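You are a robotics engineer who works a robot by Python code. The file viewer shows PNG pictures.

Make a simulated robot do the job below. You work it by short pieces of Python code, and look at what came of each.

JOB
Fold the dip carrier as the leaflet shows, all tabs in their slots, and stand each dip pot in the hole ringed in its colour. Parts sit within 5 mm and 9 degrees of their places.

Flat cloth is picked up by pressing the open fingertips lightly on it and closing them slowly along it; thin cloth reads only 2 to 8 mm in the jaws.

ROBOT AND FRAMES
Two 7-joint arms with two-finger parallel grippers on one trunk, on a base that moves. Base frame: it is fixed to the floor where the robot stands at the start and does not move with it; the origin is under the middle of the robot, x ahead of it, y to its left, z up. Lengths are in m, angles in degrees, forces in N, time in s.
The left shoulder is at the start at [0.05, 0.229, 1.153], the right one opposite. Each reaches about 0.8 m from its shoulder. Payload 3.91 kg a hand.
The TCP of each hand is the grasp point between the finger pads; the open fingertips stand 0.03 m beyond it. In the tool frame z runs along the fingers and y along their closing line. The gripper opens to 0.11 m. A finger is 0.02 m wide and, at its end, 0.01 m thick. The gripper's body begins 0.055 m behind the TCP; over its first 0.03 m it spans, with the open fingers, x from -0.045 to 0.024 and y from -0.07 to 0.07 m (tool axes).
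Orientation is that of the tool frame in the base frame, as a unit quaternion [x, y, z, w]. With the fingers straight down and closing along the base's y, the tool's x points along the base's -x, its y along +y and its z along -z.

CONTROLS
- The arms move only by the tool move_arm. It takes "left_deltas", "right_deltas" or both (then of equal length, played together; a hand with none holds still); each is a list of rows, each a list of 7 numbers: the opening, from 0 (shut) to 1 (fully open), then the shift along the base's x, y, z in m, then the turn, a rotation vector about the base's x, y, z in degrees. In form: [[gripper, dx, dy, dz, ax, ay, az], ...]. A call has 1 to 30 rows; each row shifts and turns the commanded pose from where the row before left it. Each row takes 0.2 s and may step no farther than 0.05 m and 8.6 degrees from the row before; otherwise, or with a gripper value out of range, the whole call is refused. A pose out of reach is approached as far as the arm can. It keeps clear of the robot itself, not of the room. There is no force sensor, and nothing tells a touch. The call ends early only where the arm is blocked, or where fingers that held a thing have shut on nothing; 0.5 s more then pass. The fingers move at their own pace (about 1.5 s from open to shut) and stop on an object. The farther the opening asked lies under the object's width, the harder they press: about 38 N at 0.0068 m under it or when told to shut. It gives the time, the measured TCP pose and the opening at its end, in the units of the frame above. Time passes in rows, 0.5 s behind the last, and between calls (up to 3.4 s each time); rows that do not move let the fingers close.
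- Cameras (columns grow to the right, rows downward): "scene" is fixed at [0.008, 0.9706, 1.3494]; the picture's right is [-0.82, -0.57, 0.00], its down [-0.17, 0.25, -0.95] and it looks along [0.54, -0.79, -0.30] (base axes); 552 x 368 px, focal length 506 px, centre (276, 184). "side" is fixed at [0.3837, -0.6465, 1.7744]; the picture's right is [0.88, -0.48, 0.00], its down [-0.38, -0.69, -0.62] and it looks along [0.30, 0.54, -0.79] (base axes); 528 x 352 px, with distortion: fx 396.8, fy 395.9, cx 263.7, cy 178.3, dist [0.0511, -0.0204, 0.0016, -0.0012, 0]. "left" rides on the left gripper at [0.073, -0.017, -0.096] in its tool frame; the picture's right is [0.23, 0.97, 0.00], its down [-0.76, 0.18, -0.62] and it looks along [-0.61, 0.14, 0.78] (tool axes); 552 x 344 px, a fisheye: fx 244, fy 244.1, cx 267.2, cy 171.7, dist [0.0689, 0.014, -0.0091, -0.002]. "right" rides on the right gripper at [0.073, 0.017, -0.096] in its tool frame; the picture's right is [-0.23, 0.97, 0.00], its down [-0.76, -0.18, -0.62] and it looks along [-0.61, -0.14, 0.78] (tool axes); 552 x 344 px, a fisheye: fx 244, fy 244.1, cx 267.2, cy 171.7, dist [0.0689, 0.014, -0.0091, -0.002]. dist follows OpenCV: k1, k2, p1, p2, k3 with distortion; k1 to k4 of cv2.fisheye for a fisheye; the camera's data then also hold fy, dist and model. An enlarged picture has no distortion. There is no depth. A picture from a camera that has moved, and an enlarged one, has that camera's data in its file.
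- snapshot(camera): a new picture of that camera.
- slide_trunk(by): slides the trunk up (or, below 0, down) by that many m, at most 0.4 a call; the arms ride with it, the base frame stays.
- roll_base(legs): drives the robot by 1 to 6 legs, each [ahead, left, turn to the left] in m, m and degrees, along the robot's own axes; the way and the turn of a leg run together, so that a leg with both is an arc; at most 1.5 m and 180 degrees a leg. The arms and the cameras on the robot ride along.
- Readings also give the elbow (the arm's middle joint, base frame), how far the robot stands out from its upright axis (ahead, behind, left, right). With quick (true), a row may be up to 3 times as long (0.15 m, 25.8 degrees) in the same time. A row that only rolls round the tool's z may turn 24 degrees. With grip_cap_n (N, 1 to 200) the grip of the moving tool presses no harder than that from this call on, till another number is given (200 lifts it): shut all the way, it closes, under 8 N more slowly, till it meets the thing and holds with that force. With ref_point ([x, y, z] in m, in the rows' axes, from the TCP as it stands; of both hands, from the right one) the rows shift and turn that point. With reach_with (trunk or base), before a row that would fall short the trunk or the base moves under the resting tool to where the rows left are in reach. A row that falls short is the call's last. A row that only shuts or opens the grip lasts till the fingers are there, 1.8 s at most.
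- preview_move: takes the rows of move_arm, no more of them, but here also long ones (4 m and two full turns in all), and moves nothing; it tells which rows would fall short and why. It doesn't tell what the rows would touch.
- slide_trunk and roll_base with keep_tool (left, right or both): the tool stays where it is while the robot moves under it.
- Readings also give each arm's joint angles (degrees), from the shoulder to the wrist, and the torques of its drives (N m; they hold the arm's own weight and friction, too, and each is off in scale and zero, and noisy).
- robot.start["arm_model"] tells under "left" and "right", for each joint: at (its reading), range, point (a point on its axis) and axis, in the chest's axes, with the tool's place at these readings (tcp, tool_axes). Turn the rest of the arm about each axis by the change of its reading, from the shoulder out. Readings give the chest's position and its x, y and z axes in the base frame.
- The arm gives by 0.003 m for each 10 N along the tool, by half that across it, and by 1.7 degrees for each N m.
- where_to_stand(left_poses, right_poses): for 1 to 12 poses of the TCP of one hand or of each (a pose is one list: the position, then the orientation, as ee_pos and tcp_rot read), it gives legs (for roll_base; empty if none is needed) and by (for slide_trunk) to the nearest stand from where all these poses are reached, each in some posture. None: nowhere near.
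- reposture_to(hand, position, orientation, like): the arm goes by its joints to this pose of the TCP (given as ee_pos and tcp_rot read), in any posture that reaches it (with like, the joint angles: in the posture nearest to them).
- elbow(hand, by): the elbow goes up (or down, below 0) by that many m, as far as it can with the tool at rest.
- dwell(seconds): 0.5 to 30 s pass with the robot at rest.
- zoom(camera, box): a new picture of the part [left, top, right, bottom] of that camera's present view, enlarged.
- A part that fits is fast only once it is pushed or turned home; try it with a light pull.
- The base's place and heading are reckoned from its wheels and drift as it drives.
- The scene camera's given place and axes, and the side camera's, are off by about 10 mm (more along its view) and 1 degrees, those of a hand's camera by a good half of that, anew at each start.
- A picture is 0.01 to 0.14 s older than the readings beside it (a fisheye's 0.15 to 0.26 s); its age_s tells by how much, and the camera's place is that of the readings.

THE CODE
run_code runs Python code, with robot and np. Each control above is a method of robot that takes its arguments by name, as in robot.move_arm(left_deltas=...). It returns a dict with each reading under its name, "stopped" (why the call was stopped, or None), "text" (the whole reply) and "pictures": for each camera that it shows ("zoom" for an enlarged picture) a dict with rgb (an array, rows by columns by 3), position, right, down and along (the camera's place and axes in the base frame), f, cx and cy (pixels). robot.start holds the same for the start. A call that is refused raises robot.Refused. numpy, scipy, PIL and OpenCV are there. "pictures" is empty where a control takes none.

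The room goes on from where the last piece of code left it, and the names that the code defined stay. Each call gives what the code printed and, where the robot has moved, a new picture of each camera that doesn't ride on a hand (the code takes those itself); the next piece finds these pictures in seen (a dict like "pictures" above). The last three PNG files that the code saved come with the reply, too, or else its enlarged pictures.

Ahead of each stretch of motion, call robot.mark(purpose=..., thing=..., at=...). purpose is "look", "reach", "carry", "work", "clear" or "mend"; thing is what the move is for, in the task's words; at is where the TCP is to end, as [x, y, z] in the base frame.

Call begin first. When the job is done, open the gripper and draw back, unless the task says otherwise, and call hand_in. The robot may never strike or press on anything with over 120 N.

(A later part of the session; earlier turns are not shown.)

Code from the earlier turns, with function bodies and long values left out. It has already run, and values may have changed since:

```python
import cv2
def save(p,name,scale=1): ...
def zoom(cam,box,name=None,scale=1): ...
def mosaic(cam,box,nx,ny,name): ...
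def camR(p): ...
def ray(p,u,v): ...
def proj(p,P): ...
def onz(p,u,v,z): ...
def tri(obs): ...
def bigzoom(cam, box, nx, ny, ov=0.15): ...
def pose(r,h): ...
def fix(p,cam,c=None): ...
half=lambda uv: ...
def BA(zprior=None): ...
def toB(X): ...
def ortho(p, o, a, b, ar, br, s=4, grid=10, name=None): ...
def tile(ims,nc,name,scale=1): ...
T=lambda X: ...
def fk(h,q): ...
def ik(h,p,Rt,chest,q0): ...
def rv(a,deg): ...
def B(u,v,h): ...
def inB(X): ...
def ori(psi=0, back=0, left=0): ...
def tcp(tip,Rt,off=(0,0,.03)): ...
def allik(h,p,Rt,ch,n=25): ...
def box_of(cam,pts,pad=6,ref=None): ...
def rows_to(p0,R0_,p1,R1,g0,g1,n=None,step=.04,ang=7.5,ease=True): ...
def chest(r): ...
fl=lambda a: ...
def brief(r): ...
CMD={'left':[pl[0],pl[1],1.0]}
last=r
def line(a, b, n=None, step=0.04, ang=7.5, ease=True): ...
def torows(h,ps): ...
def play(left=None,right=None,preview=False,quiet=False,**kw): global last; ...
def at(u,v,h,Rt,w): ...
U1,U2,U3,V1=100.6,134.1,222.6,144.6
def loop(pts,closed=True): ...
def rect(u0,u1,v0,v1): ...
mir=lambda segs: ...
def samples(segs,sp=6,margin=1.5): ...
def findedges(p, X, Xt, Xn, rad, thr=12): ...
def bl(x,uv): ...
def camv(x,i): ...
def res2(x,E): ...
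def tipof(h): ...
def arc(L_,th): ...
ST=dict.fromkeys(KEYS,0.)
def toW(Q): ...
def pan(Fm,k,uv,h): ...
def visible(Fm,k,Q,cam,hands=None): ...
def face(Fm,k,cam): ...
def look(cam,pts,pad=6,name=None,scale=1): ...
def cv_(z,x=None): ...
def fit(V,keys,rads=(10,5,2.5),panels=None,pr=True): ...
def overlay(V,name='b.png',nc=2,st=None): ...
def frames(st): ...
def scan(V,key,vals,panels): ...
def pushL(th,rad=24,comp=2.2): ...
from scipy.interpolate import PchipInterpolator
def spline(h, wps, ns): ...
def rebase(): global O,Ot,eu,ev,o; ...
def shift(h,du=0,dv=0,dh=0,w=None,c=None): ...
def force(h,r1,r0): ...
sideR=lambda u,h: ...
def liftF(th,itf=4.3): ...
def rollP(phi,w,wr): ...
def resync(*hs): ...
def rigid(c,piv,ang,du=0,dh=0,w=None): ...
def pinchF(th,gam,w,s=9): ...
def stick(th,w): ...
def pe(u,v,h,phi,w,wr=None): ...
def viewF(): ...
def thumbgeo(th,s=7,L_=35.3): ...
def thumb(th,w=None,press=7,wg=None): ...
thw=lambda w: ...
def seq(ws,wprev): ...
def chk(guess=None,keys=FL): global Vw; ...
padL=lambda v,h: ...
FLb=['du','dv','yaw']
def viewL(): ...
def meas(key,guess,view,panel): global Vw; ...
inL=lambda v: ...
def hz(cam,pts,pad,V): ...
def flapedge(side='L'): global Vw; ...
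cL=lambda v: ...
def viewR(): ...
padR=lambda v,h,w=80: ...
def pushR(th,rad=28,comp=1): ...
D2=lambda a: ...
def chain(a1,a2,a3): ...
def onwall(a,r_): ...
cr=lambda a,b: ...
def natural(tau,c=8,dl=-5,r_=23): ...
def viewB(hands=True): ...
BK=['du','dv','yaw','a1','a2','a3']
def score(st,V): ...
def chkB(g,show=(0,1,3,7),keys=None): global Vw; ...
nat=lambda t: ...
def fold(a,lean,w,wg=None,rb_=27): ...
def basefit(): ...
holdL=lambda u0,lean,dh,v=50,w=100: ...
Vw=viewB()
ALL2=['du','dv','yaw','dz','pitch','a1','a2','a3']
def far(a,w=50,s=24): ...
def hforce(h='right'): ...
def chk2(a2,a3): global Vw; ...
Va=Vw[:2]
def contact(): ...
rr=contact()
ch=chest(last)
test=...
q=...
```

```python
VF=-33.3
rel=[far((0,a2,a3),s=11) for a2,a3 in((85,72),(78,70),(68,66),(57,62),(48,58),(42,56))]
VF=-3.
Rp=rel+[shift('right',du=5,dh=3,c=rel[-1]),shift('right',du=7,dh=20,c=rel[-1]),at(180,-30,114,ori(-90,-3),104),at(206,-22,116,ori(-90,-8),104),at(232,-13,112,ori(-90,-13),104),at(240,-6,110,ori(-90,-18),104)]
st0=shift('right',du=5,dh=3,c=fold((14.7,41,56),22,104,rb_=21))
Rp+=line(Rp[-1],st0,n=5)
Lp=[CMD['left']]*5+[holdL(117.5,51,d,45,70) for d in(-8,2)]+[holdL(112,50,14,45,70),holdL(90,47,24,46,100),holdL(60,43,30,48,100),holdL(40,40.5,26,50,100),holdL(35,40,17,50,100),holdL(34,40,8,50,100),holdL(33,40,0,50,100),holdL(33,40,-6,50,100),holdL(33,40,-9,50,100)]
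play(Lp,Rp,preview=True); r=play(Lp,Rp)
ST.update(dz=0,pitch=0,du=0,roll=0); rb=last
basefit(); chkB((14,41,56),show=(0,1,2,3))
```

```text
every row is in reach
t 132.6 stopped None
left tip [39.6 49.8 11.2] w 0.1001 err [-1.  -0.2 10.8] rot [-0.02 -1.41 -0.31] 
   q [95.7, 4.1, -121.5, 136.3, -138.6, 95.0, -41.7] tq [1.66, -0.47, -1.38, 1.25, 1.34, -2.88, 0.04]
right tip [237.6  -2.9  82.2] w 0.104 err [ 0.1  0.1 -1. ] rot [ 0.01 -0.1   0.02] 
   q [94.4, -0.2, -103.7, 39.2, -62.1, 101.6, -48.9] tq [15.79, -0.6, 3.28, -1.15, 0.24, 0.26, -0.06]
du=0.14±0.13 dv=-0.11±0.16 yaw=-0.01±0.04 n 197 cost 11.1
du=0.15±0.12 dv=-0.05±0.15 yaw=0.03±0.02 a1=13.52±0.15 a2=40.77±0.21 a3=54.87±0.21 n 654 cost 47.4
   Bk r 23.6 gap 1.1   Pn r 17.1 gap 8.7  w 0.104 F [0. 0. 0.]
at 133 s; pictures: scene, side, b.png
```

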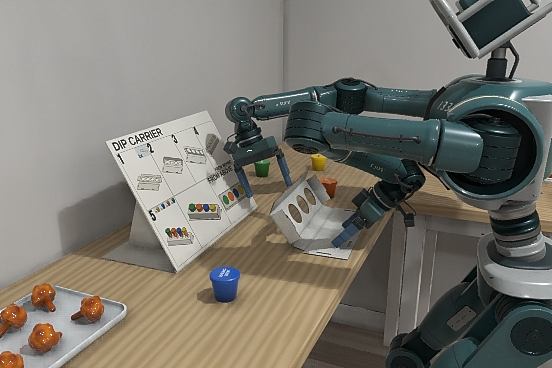

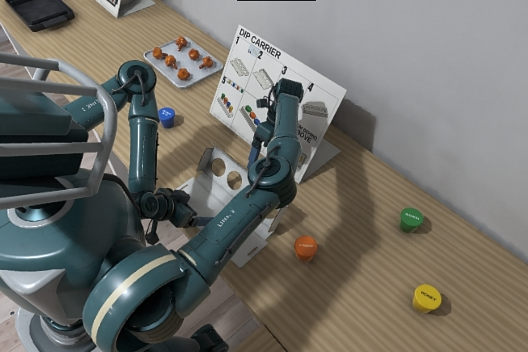

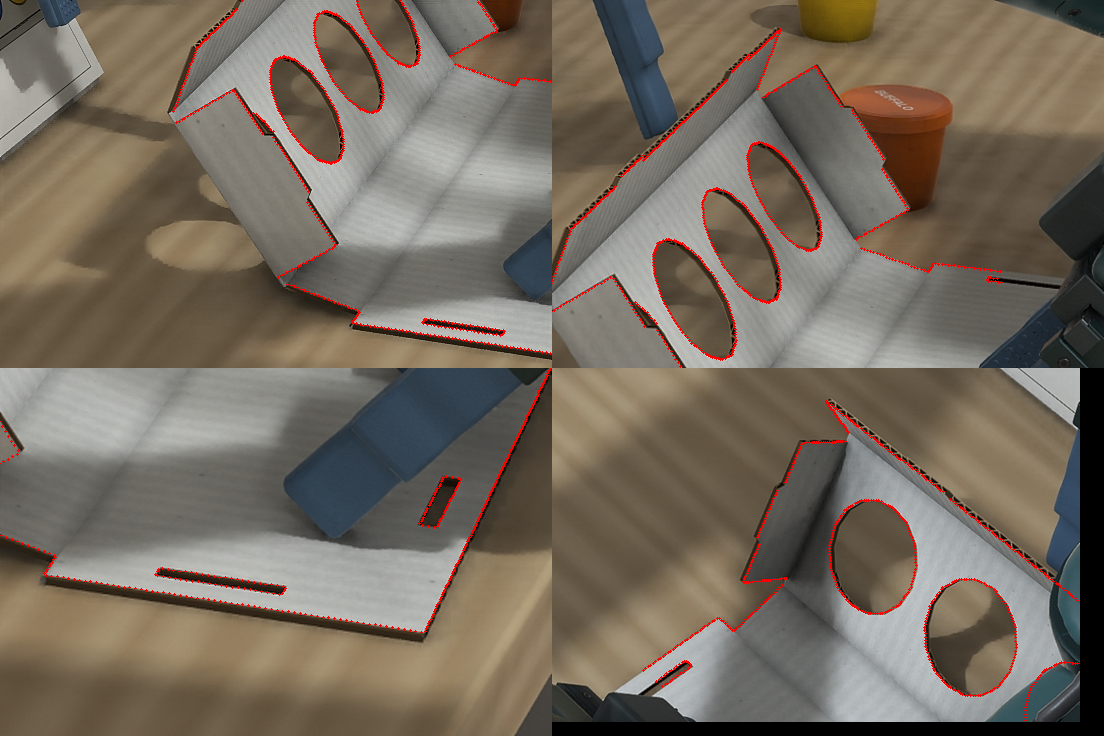

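```python
import inspect
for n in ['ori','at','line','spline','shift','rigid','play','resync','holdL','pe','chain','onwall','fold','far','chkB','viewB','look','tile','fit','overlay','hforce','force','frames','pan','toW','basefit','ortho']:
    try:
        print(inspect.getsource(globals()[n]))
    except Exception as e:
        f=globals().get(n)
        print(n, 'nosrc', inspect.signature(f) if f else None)
print(ST)
```

```text
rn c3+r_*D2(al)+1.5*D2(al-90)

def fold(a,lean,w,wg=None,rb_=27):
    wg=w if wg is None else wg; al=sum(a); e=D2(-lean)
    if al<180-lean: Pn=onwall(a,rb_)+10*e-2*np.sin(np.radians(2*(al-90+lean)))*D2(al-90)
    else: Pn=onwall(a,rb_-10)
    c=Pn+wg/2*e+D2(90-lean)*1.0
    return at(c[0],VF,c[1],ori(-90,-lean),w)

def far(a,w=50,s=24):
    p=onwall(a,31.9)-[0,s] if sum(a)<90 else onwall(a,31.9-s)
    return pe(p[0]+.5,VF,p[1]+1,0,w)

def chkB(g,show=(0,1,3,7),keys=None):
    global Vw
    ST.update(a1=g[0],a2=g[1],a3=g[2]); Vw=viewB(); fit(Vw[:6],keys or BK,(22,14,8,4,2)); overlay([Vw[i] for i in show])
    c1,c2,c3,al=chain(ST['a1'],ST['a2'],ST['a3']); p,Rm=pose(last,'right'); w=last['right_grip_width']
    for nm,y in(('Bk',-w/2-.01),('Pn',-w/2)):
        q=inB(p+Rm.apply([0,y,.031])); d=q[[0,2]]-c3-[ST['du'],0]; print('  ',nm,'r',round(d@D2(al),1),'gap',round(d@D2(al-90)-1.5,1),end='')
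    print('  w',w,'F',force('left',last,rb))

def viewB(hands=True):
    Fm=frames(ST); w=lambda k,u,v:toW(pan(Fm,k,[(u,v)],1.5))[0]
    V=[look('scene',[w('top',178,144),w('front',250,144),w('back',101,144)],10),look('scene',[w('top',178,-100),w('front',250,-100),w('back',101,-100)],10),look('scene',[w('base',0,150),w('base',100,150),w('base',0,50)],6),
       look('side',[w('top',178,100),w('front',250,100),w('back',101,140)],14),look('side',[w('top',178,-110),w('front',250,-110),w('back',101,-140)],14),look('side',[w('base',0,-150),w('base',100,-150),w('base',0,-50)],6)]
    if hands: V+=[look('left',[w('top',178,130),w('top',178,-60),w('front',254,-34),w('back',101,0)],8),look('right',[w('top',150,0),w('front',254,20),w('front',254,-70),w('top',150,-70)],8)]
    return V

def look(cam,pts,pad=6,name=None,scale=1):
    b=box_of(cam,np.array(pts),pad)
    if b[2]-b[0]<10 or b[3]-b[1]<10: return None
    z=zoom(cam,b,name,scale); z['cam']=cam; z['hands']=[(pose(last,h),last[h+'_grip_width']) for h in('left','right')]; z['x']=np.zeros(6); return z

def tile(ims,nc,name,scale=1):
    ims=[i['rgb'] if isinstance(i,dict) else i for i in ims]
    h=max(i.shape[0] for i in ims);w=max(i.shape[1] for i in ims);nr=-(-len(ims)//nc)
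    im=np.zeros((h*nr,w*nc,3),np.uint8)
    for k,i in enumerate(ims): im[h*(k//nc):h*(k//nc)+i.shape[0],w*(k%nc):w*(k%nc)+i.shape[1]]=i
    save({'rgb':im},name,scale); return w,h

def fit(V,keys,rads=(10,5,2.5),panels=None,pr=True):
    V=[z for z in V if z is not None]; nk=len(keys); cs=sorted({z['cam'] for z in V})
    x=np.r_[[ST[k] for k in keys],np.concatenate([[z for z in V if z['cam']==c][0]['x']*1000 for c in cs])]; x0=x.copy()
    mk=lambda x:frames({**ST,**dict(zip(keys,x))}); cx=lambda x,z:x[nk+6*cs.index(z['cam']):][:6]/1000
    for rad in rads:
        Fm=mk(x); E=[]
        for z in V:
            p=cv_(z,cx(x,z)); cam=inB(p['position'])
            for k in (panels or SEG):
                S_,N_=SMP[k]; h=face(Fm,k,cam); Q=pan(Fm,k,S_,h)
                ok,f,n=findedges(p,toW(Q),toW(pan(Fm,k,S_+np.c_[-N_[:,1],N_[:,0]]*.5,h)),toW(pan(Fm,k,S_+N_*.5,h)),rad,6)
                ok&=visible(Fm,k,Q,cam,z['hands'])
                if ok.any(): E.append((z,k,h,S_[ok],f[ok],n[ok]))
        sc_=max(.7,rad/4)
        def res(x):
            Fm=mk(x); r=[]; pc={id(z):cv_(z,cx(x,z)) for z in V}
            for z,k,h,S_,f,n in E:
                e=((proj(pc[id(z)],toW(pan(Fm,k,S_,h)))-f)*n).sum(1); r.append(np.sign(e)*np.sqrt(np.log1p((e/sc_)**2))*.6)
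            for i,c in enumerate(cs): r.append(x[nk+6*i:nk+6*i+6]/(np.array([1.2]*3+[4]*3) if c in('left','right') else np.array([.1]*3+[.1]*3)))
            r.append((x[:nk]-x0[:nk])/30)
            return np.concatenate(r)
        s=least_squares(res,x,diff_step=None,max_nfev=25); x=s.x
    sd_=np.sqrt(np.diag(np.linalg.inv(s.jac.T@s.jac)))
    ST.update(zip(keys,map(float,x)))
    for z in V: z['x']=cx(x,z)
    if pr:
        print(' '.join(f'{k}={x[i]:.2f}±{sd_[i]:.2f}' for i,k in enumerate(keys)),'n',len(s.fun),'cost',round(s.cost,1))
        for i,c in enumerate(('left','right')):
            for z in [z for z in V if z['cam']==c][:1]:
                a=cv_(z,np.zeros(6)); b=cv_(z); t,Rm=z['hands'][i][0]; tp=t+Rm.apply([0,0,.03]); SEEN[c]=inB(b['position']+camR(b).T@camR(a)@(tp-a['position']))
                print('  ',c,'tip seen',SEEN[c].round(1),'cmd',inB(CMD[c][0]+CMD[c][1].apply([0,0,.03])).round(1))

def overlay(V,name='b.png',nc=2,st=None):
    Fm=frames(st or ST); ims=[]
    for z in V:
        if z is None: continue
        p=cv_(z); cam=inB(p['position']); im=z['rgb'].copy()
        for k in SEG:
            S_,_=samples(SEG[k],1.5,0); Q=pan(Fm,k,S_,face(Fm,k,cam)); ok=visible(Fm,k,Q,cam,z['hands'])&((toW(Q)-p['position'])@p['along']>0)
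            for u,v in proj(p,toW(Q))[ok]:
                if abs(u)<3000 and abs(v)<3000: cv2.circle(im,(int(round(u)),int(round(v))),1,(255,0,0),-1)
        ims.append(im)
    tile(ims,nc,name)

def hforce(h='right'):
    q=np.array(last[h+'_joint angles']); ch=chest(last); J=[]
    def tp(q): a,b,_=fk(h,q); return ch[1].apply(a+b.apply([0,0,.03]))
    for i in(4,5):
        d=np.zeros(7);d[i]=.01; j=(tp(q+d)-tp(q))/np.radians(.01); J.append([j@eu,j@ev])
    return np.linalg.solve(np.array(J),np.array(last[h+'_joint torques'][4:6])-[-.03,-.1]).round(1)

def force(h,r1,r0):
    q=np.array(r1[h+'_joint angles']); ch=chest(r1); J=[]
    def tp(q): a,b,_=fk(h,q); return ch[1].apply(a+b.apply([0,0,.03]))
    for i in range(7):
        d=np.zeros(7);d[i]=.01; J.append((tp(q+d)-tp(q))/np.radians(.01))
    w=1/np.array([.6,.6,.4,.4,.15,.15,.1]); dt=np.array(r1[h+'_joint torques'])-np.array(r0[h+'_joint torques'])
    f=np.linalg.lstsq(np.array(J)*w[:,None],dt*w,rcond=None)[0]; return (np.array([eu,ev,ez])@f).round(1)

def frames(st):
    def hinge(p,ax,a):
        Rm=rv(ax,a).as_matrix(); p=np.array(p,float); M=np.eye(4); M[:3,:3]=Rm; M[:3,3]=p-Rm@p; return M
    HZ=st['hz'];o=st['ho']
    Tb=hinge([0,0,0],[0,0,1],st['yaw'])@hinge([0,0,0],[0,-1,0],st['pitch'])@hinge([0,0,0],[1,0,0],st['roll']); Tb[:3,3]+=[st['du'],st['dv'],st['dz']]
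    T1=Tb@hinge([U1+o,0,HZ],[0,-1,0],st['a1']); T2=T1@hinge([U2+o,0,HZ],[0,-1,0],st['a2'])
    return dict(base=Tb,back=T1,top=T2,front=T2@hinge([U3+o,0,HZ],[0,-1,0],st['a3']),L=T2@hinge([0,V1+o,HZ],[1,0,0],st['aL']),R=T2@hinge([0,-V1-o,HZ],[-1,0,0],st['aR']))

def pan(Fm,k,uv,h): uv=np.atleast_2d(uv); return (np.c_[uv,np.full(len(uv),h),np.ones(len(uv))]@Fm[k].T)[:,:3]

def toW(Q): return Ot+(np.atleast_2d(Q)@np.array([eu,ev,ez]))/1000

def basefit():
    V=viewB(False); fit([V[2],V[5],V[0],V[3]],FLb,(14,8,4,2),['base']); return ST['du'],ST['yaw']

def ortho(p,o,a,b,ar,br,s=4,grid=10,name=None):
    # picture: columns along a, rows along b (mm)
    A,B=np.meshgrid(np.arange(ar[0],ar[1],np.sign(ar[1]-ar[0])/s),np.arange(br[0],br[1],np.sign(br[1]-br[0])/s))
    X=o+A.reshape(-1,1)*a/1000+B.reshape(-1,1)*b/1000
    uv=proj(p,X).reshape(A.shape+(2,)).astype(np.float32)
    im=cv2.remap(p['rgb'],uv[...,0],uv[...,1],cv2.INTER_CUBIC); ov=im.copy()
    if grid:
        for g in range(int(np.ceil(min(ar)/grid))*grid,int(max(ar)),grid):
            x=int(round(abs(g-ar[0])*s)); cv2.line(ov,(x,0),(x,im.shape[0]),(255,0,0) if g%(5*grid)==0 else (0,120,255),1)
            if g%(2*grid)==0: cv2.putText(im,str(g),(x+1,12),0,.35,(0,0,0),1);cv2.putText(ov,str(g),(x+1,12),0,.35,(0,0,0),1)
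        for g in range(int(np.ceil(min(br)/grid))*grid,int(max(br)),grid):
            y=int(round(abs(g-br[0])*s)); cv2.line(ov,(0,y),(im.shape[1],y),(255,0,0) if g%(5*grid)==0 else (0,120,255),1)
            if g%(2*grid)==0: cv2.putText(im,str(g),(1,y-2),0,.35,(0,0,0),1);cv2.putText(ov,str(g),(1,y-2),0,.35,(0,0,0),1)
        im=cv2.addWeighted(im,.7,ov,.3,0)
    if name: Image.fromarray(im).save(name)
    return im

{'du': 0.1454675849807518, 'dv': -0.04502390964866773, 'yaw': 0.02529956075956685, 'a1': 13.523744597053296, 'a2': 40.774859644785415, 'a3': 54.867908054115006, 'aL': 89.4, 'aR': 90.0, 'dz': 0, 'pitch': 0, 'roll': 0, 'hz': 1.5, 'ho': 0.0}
at 133 s; pictures: none, as the robot has not moved
```

```python
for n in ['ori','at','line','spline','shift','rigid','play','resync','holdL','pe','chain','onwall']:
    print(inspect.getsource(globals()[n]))
print(BK,FLb,ALL2)
print(fl(last) if callable(fl) else fl)
```

```text
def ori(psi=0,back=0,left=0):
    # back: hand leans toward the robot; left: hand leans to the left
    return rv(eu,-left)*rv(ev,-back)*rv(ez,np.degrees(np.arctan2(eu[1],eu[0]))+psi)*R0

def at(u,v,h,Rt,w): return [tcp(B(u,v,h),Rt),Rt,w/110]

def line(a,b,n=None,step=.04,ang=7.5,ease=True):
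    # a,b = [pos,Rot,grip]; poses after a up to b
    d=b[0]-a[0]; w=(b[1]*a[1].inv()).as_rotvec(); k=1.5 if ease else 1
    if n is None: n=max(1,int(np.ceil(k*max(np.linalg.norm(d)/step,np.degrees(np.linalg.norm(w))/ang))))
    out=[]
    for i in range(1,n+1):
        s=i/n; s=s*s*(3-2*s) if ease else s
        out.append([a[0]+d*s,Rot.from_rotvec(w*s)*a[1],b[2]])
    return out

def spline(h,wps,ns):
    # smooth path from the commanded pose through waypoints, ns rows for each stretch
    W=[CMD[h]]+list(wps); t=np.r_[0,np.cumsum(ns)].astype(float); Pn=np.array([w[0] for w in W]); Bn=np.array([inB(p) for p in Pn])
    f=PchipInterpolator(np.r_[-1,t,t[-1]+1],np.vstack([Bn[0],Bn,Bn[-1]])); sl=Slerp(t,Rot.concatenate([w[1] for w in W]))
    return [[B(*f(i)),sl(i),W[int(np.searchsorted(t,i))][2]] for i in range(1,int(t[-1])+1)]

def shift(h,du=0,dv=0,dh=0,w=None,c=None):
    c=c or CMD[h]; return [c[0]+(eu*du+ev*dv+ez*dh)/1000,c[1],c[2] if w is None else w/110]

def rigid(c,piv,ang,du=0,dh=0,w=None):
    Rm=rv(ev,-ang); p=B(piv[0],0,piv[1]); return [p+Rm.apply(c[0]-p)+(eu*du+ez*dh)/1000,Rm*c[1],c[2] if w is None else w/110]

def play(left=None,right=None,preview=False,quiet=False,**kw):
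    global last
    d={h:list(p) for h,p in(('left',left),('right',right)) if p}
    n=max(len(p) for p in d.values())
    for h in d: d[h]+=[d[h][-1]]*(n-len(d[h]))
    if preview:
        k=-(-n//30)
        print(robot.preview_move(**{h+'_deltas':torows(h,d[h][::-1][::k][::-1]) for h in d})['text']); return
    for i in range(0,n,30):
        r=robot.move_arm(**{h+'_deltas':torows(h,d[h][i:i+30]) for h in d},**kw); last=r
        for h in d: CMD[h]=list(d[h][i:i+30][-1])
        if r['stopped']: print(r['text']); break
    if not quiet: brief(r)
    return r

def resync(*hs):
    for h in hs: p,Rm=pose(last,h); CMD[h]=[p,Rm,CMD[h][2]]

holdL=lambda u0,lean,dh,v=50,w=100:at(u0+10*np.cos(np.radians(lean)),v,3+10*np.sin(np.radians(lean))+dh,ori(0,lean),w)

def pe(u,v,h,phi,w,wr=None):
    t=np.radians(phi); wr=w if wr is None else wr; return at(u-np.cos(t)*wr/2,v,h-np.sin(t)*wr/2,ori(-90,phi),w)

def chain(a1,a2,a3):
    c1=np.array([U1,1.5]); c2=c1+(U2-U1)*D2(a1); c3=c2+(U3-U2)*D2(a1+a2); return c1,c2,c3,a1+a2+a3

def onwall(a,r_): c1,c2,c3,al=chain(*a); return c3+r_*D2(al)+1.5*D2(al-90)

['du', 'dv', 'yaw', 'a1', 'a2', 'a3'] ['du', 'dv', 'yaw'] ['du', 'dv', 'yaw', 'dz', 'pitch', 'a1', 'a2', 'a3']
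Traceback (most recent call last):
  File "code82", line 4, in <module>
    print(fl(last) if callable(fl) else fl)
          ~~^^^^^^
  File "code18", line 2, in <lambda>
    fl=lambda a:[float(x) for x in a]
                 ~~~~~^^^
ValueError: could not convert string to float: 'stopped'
at 133 s; pictures: none, as the robot has not moved
```

```python
ims=[robot.snapshot(camera=c)['pictures'][c] for c in('scene','side','left','right')]
tile(ims,2,'a.png',1.6)
chkB((13.5,40.8,54.9))
```

```text
du=0.12±0.12 dv=-0.03±0.15 yaw=0.02±0.02 a1=13.46±0.16 a2=40.84±0.21 a3=54.90±0.21 n 653 cost 47.4
   Bk r 23.6 gap 1.2   Pn r 17.1 gap 8.7  w 0.104 F [0. 0. 0.]
at 133 s; pictures: a.png, b.png
```

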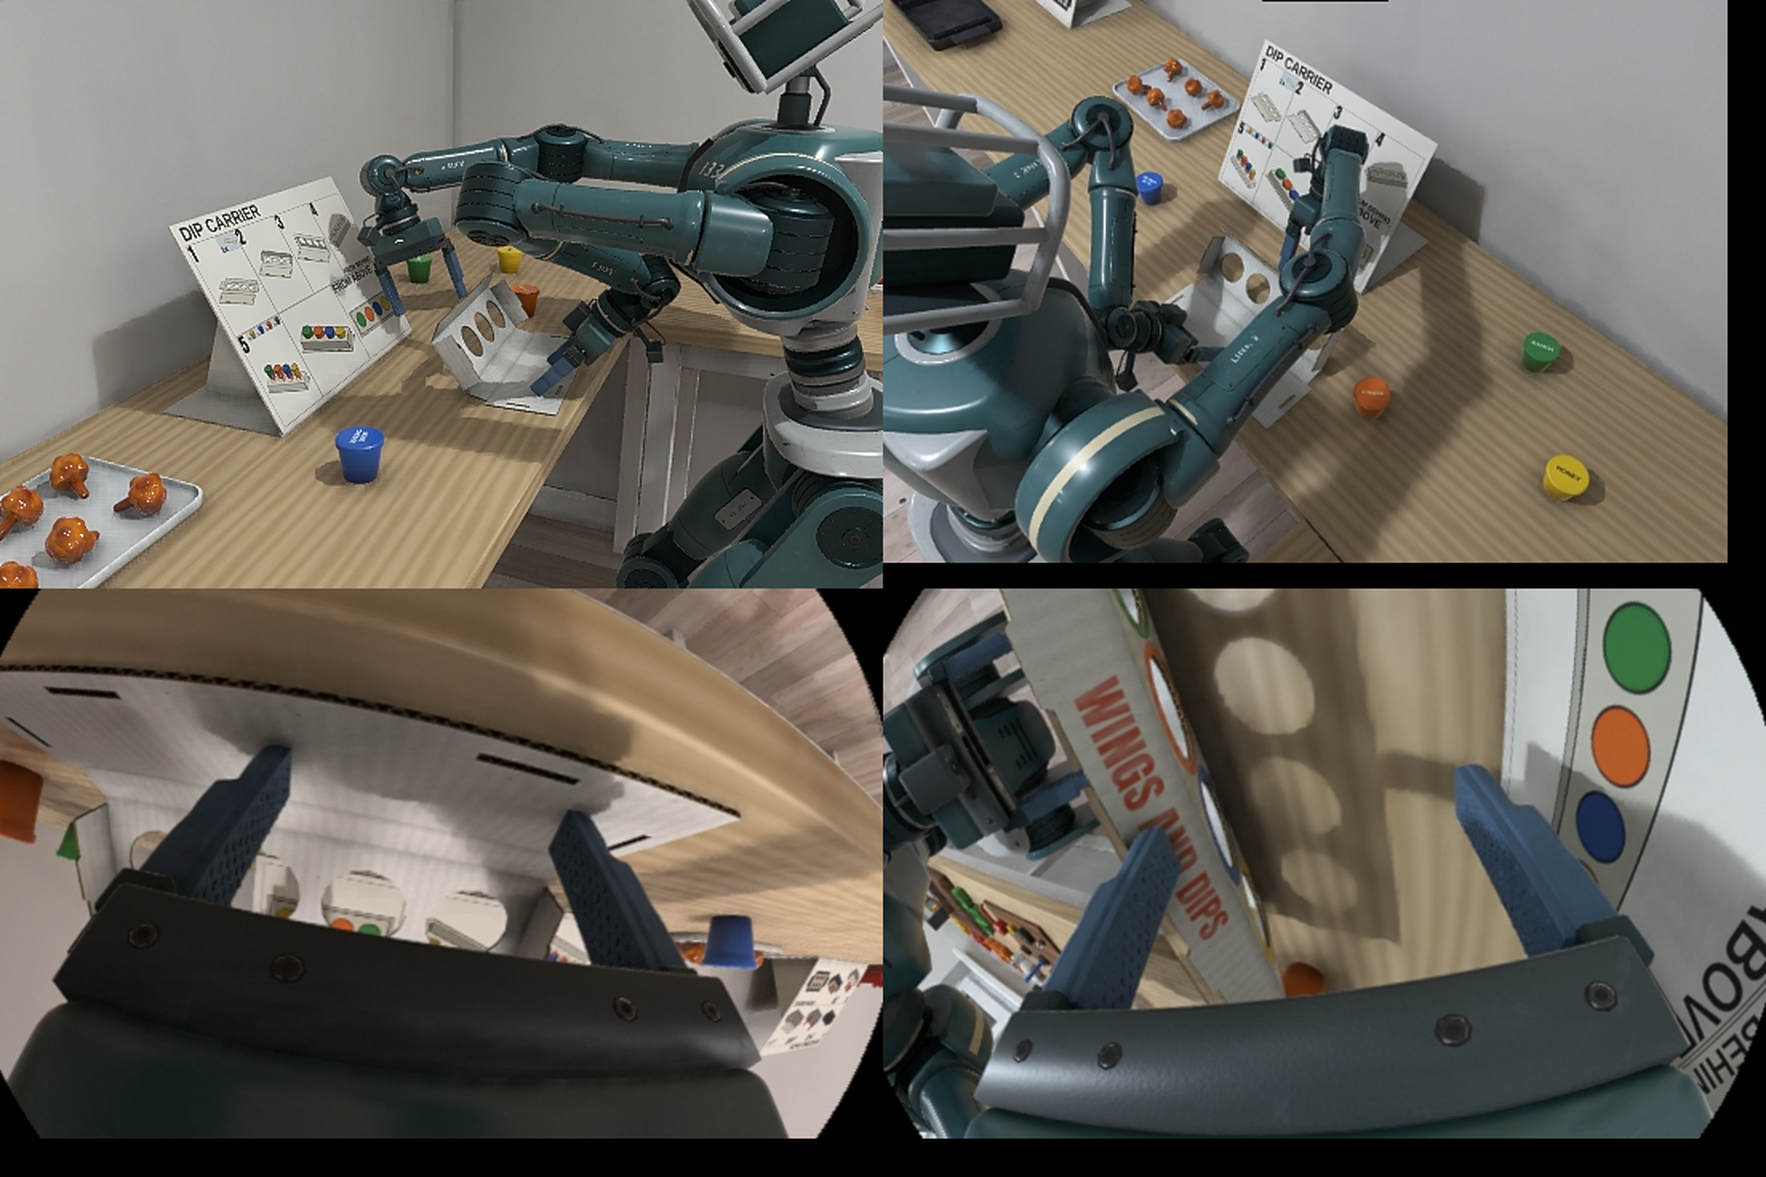

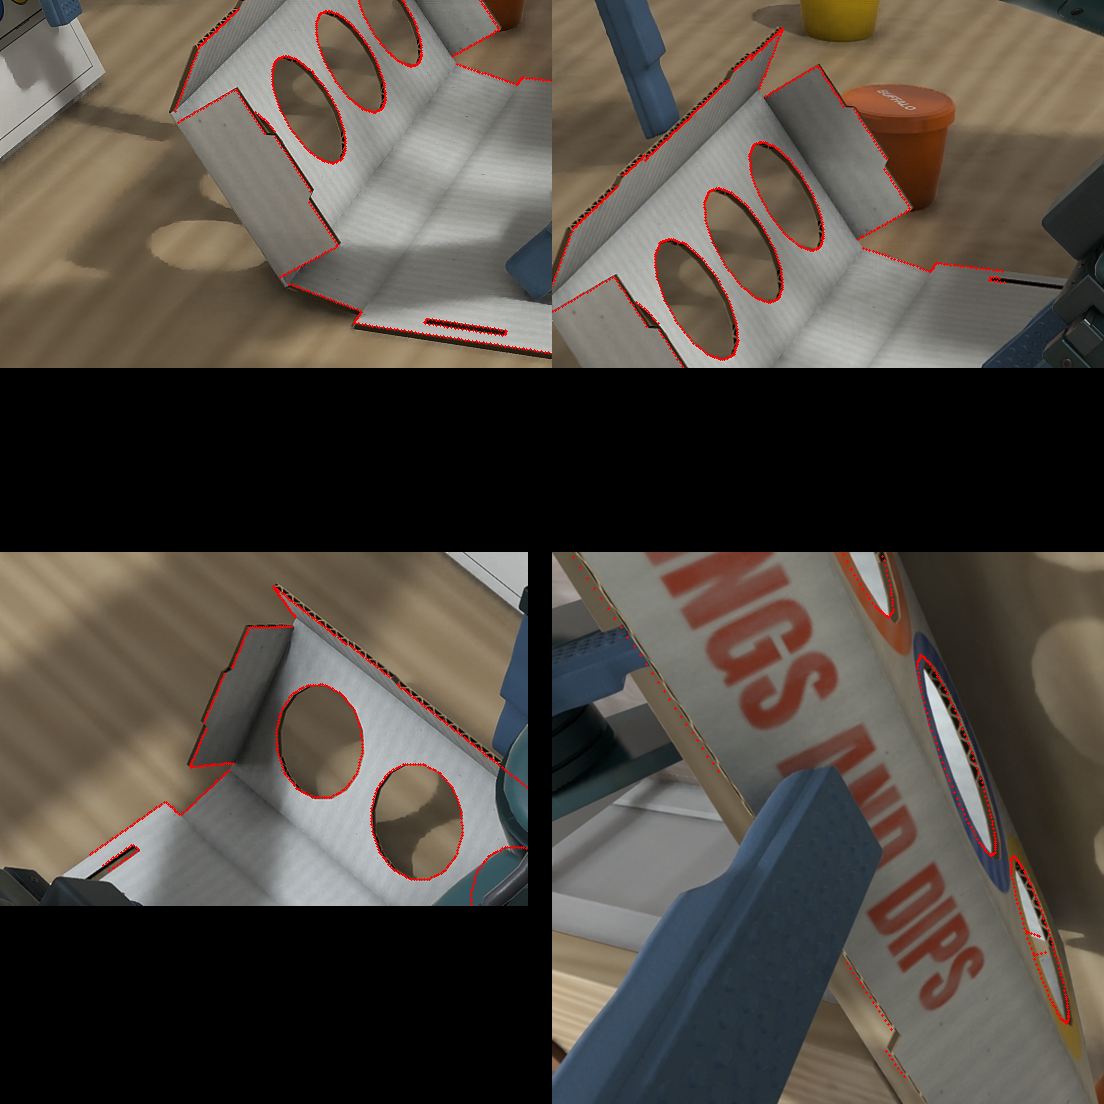

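```python
def sketch(items,name='a.png',nc=3,s=2.0):
    ims=[]
    for a,cs in items:
        im=np.full((int(260*s),int(400*s),3),255,np.uint8); P=lambda q:(int((q[0]+90)*s),int((250-q[1])*s))
        cv2.line(im,P((-30,0)),P((310,0)),(150,100,50),1)
        c1,c2,c3,al=chain(*a); pts=[(0,1.5),c1,c2,c3,c3+31.9*D2(al)]
        for p,q in zip(pts,pts[1:]): cv2.line(im,P(p),P(q),(90,90,90),int(3*s))
        cv2.line(im,P(pts[-1]),P(c3+35.3*D2(al)),(255,0,0),int(2*s))
        t=D2(a[0]+a[1]);n=D2(a[0]+a[1]+90)
        cv2.polylines(im,[np.array([P(c2+t*x+n*y) for x,y in((4,0),(4,31.9),(28,31.9),(30,35.2),(59,35.2),(61,31.9),(84.5,31.9),(84.5,0))])],False,(0,160,0),1)
        for c in cs:
            w=c[2]*110
            T=lambda x,y,z:P(inB(c[0]+c[1].apply(np.array([x,y,z])/1000))[[0,2]])
            for sg in(-1,1):
                for z0,z1,th in((31,0,10),(0,-55,15.4)):
                    Q=np.array([T(x,sg*(w/2+y),z) for x in(-10,10) for y in(0,th) for z in(z0,z1)]); cv2.polylines(im,[cv2.convexHull(Q)],True,(0,0,255),1)
            Q=np.array([T(x,y,z) for x in(-45,24) for y in(-70,70) for z in(-55,-85)]); cv2.polylines(im,[cv2.convexHull(Q)],True,(0,0,0),1)
        cv2.putText(im,str(np.round(a,0)),(5,20),0,.6,(0,0,0),1); ims.append(im)
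    tile(ims,nc,name)
PL=[((13.5,41,55),22,104),((20,55,60),36,104),((27,70,64),44,104),((33,80,66),50,104),((38,85,67),54,101),((45,90,90),45,90)]
sketch([(a,[fold(a,l,w,rb_=21),CMD['left']]) for a,l,w in PL],nc=2)
for a,l,w in PL: c=fold(a,l,w,rb_=21); print(a,inB(c[0]+c[1].apply([0,0,.03])).round(1))
print(last['text'])
```

```text
(13.5, 41, 55) [235.   -3.   78.7]
(20, 55, 60) [191.5  -3.   78.3]
(27, 70, 64) [147.9  -3.   74.1]
(33, 80, 66) [117.3  -3.   63.7]
(38, 85, 67) [98.2 -3.  55.6]
(45, 90, 90) [85.4 -3.  49.9]
time: 132.6
left_ee_pos: [0.5141, -0.0376, 0.892]
left_tcp_rot: [-0.13, 0.926, 0.049, 0.35]
left_grip_width: 0.1001
left_joint angles: [95.7, 4.1, -121.5, 136.3, -138.6, 95.0, -41.7]
left_joint torques: [1.66, -0.47, -1.38, 1.25, 1.34, -2.88, 0.04]
left_elbow: [0.4975, 0.1757, 1.1711]
right_ee_pos: [0.7487, -0.0241, 0.9683]
right_tcp_rot: [0.589, 0.786, -0.152, -0.114]
right_grip_width: 0.104
right_joint angles: [94.4, -0.2, -103.7, 39.2, -62.1, 101.6, -48.9]
right_joint torques: [15.79, -0.6, 3.28, -1.15, 0.24, 0.26, -0.06]
right_elbow: [0.6379, -0.2434, 1.1674]
left joints allow a turn about the tool's z of: [120.0, -250.0]
right joints allow a turn about the tool's z of: [230.0, -120.0]
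trunk travel left (down, up): [-0.367, 0.136]
robot x, y, heading: [0.2301, -0.1589, 18.1]
stands out: [0.662, 0.295, 0.309, 0.295]
chest position: [0.2302, -0.1576, 1.1463]
chest axes: [[0.9498, 0.3129, 0.0016], [-0.3129, 0.9498, -0.0003], [-0.0016, -0.0002, 1.0]]
at 133 s; pictures: a.png
```

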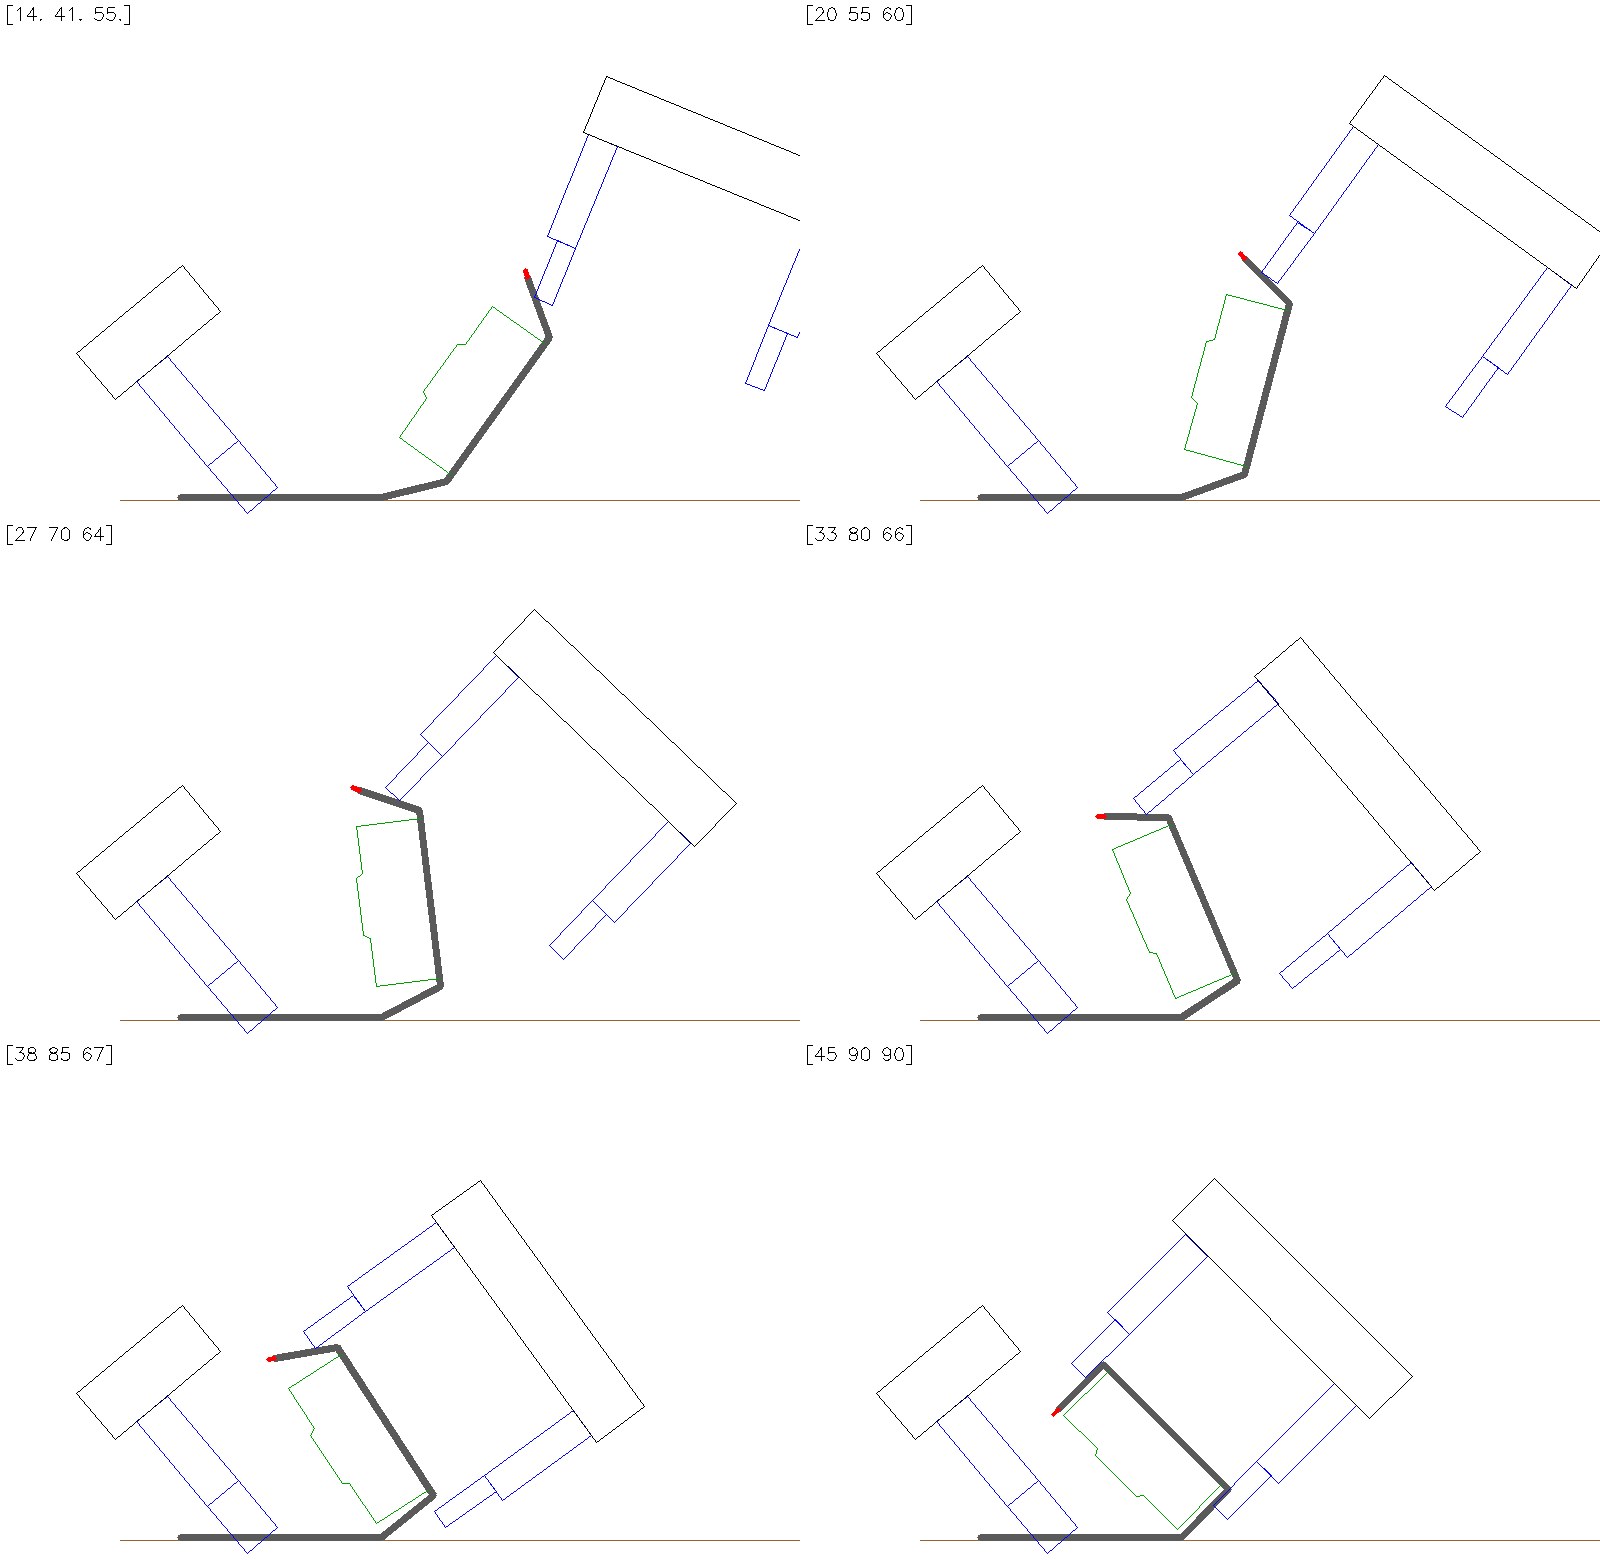

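```python
def fpath(K,ns,rb_=21):
    X=np.array([list(a)+[l,w] for a,l,w in K],float); t=np.r_[0,np.cumsum(ns)].astype(float)
    f=PchipInterpolator(np.r_[-1,t,t[-1]+1],np.vstack([X[0],X,X[-1]]))
    return [fold(f(i)[:3],f(i)[3],f(i)[4],rb_=rb_) for i in range(1,int(t[-1])+1)]
P_=fpath(PL[:3],[6,6])
robot.mark(purpose='work',thing='top panel of the dip carrier',at=fl(fold(*PL[5],rb_=21)[0]))
play(right=P_)
chkB((27,70,64))
```

```text
t 135.4 stopped None
left tip [39.6 49.7 11.2] w 0.1001 err [-1.1 -0.3 10.8] rot [-0.02 -1.41 -0.31] 
   q [95.7, 4.1, -121.5, 136.3, -138.6, 94.9, -41.7] tq [1.76, -0.24, -1.28, 1.04, 1.32, -2.84, 0.1]
right tip [147.7  -3.3  76.1] w 0.1044 err [-0.2 -0.3  2. ] rot [ 0.18  0.53 -0.19] 
   q [88.1, 3.4, -100.0, 47.5, -51.5, 112.0, -40.1] tq [13.82, -1.13, 3.22, -0.15, 0.1, 0.13, -0.12]
du=0.14±0.13 dv=-0.06±0.15 yaw=0.03±0.02 a1=27.99±0.16 a2=67.08±0.18 a3=61.87±0.28 n 577 cost 41.6
   Bk r 23.6 gap 3.3   Pn r 14.3 gap -0.4  w 0.1044 F [ 0.5 -0.  -0.1]
at 135 s; pictures: scene, side, b.png
```

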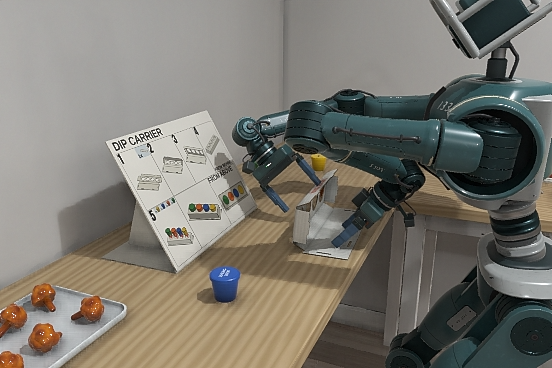

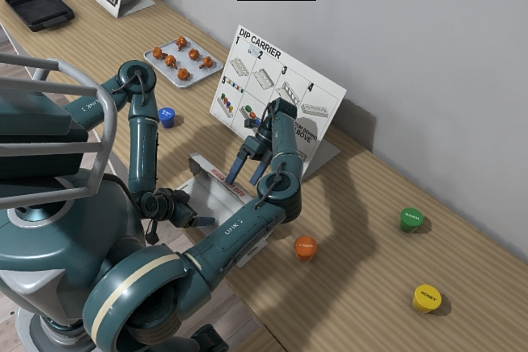

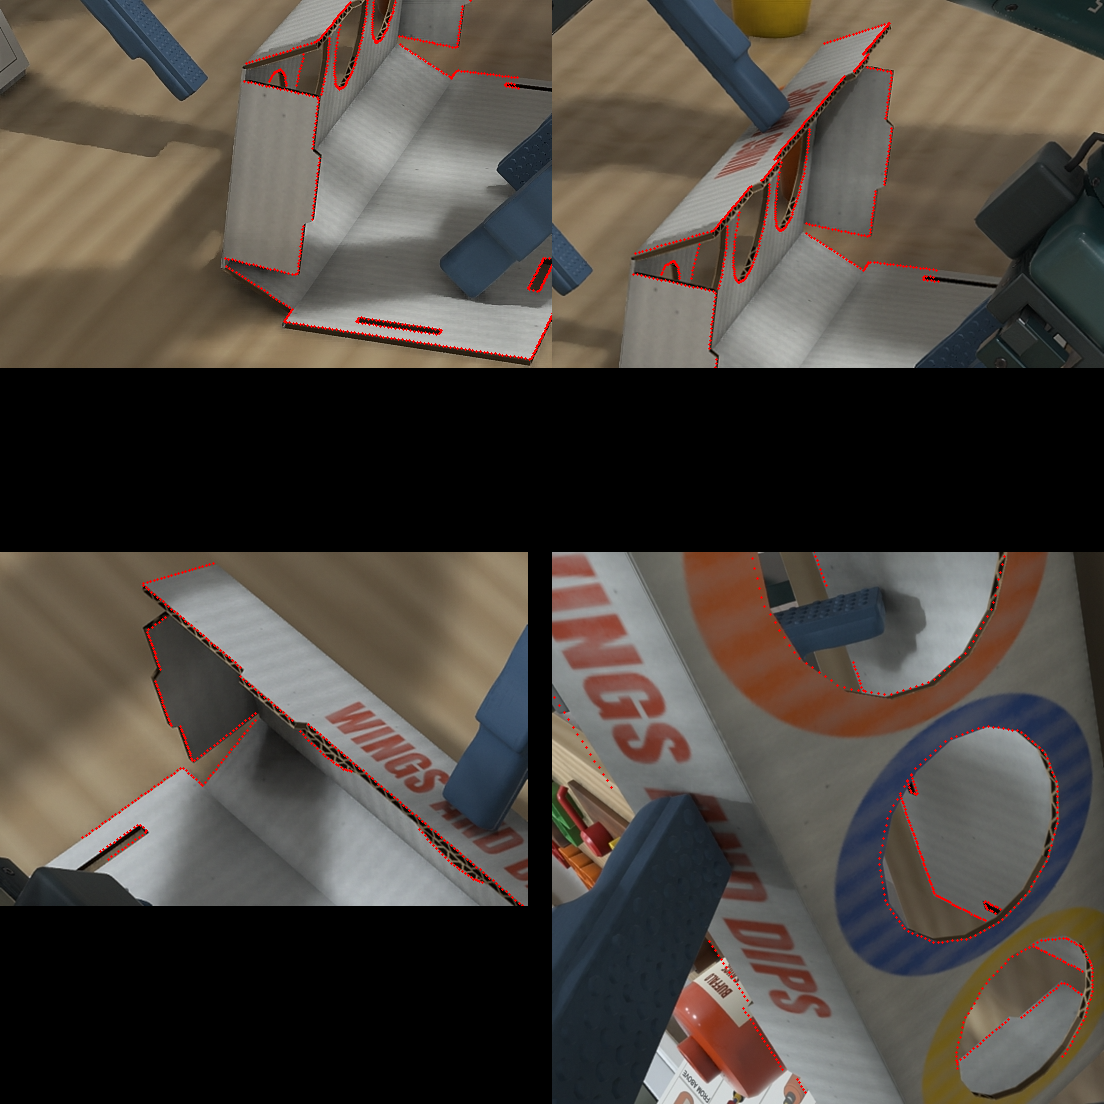

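```python
K_=[PL[2],((36,82,66.5),52,104)]
P_=fpath(K_,[6])
play(right=P_)
chkB((36,79,65))
def meas(h='right'):
    p,Rm=pose(last,h); return [p,Rm,last[h+'_grip_width']/.11]
A=lambda:(ST['a1'],ST['a2'],ST['a3'])
sketch([(A(),[meas(),meas('left')])],nc=1,s=3)
```

```text
t 136.9 stopped None
left tip [39.6 49.7 11.2] w 0.1001 err [-1.1 -0.3 10.8] rot [-0.02 -1.41 -0.31] 
   q [95.7, 4.1, -121.5, 136.3, -138.6, 94.9, -41.7] tq [1.86, -0.24, -1.14, 1.32, 1.16, -2.88, 0.04]
right tip [107.3  -4.   62.2] w 0.1045 err [-0.6 -1.   2.6] rot [-0.1   0.41  0.08] 
   q [84.2, 6.1, -99.4, 54.2, -47.6, 112.0, -35.5] tq [13.59, -0.72, 3.81, 0.33, 0.08, -0.37, -0.05]
du=0.25±0.13 dv=-0.27±0.16 yaw=0.00±0.02 a1=35.44±0.17 a2=80.29±0.18 a3=62.02±0.39 n 442 cost 24.9
   Bk r 21.6 gap 7.9   Pn r 15.2 gap 0.3  w 0.1045 F [ 0.1 -0.5  0.7]
at 137 s; pictures: scene, side, b.png, a.png
```

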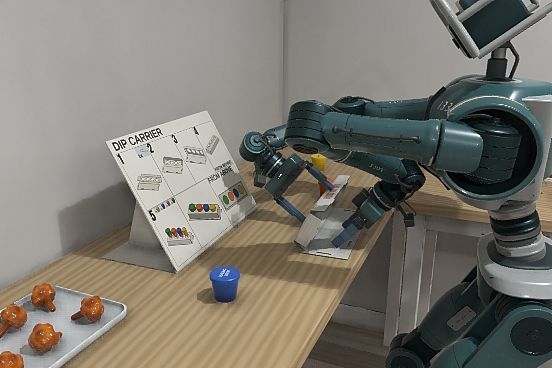

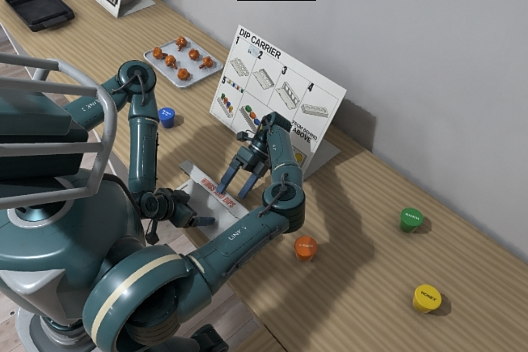

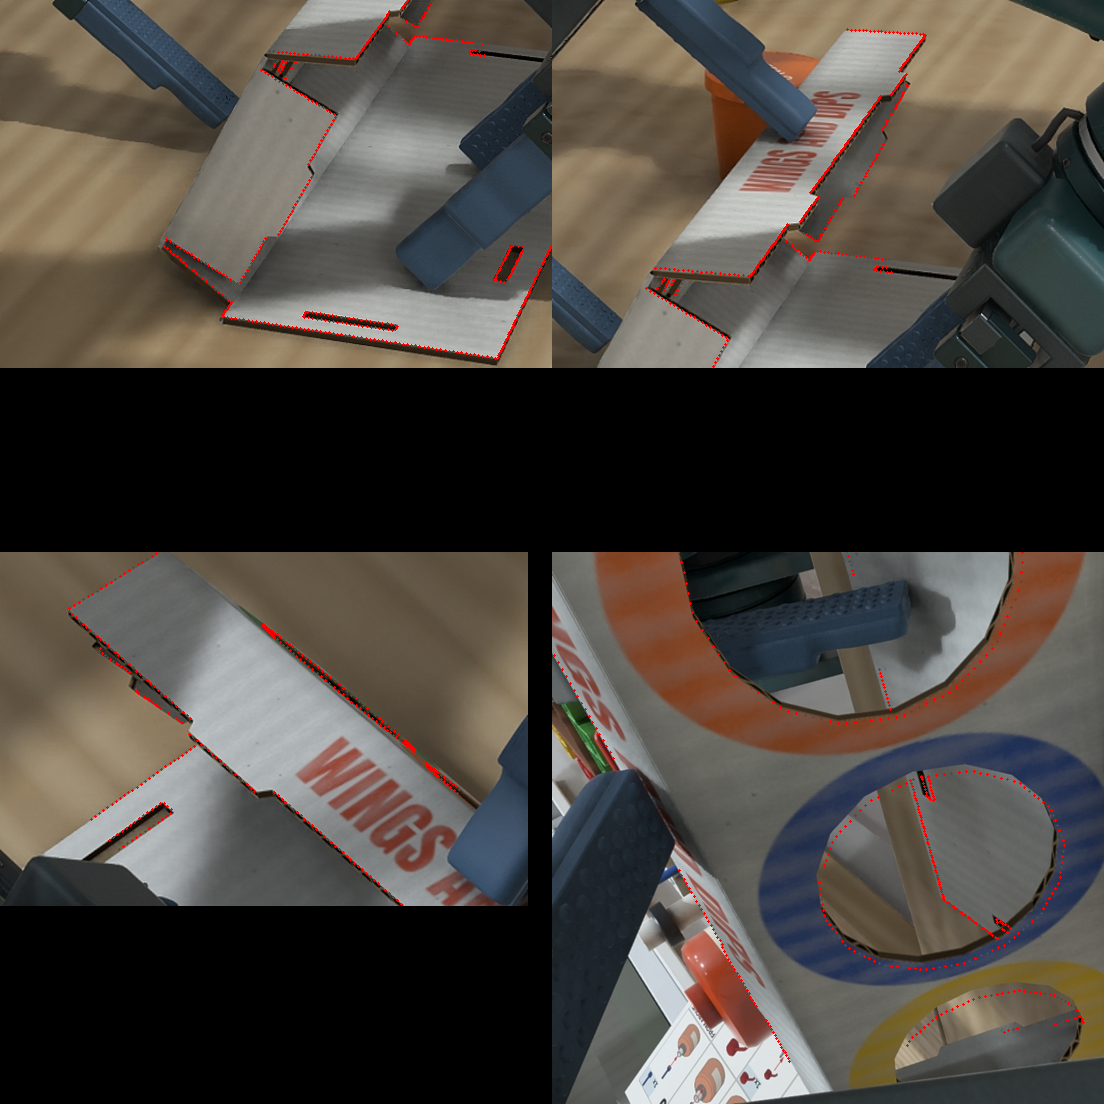

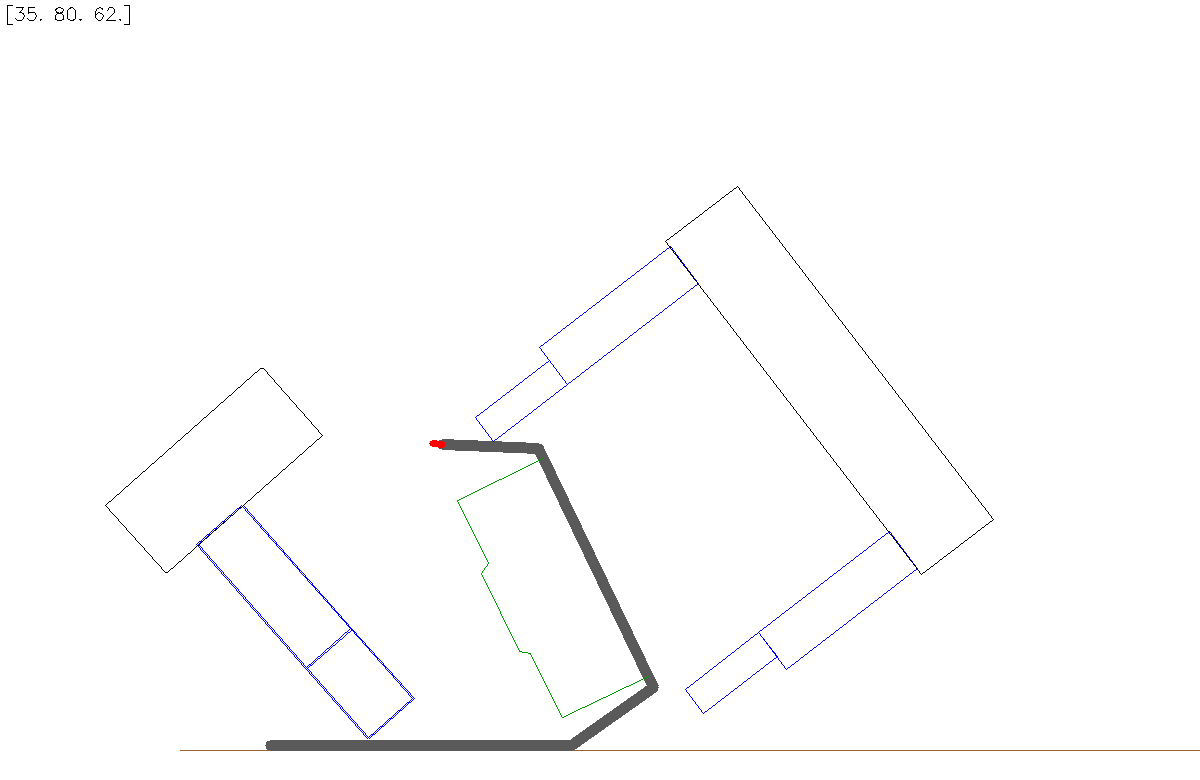

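```python
def grasp(a,lean,w,r=15.2,wg=None,err=(0,0)):
    wg=w if wg is None else wg
    c=onwall(a,r)+wg/2*D2(-lean)+D2(90-lean)*1.0-np.array(err)
    return at(c[0],VF,c[1],ori(-90,-lean),w)
def farinfo(a,c):
    w=c[2]*.11; c1,c2,c3,al=chain(*a); out=[]
    q=inB(c[0]+c[1].apply([0,w/2,.031]))[[0,2]]; d=q-c2-[ST['du'],0]
    return 'far depth %.1f gap %.1f back h %.1f'%(-d@D2(a[0]),d@D2(a[0]-90)-1.5,inB(c[0]+c[1].apply([0,w/2+.01,.031]))[2])
a0=np.array(A()); a1_=np.array([42,86.5,64]); P_=[]
for s,w in zip((.15,.42,.72,.92,1),(104,104,100,100,100)):
    a=a0+(a1_-a0)*s; c=grasp(a,52,w); print(a.round(1),farinfo(a,c)); P_.append(grasp(a,52,w,err=(-.5,2.3)))
print(inB(CMD['right'][0]).round(1),[inB(p[0]).round(1) for p in P_]); play(right=P_,preview=True)
```

```text
[36.4 81.2 62.3] far depth -4.8 gap 4.6 back h 11.5
[38.2 82.9 62.9] far depth 1.3 gap 4.7 back h 8.6
[40.2 84.8 63.4] far depth 8.0 gap 0.9 back h 8.3
[41.5 86.  63.8] far depth 12.5 gap 0.9 back h 5.7
[42.  86.5 64. ] far depth 14.3 gap 1.0 back h 4.7
[131.5  -3.   78.1] [array([128.2,  -3. ,  77.1]), array([122.9,  -3. ,  74.3]), array([116. ,  -3. ,  72.3]), array([112.4,  -3. ,  69.8]), array([110.9,  -3. ,  68.7])]
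every row is in reach
at 137 s; pictures: scene, side
```

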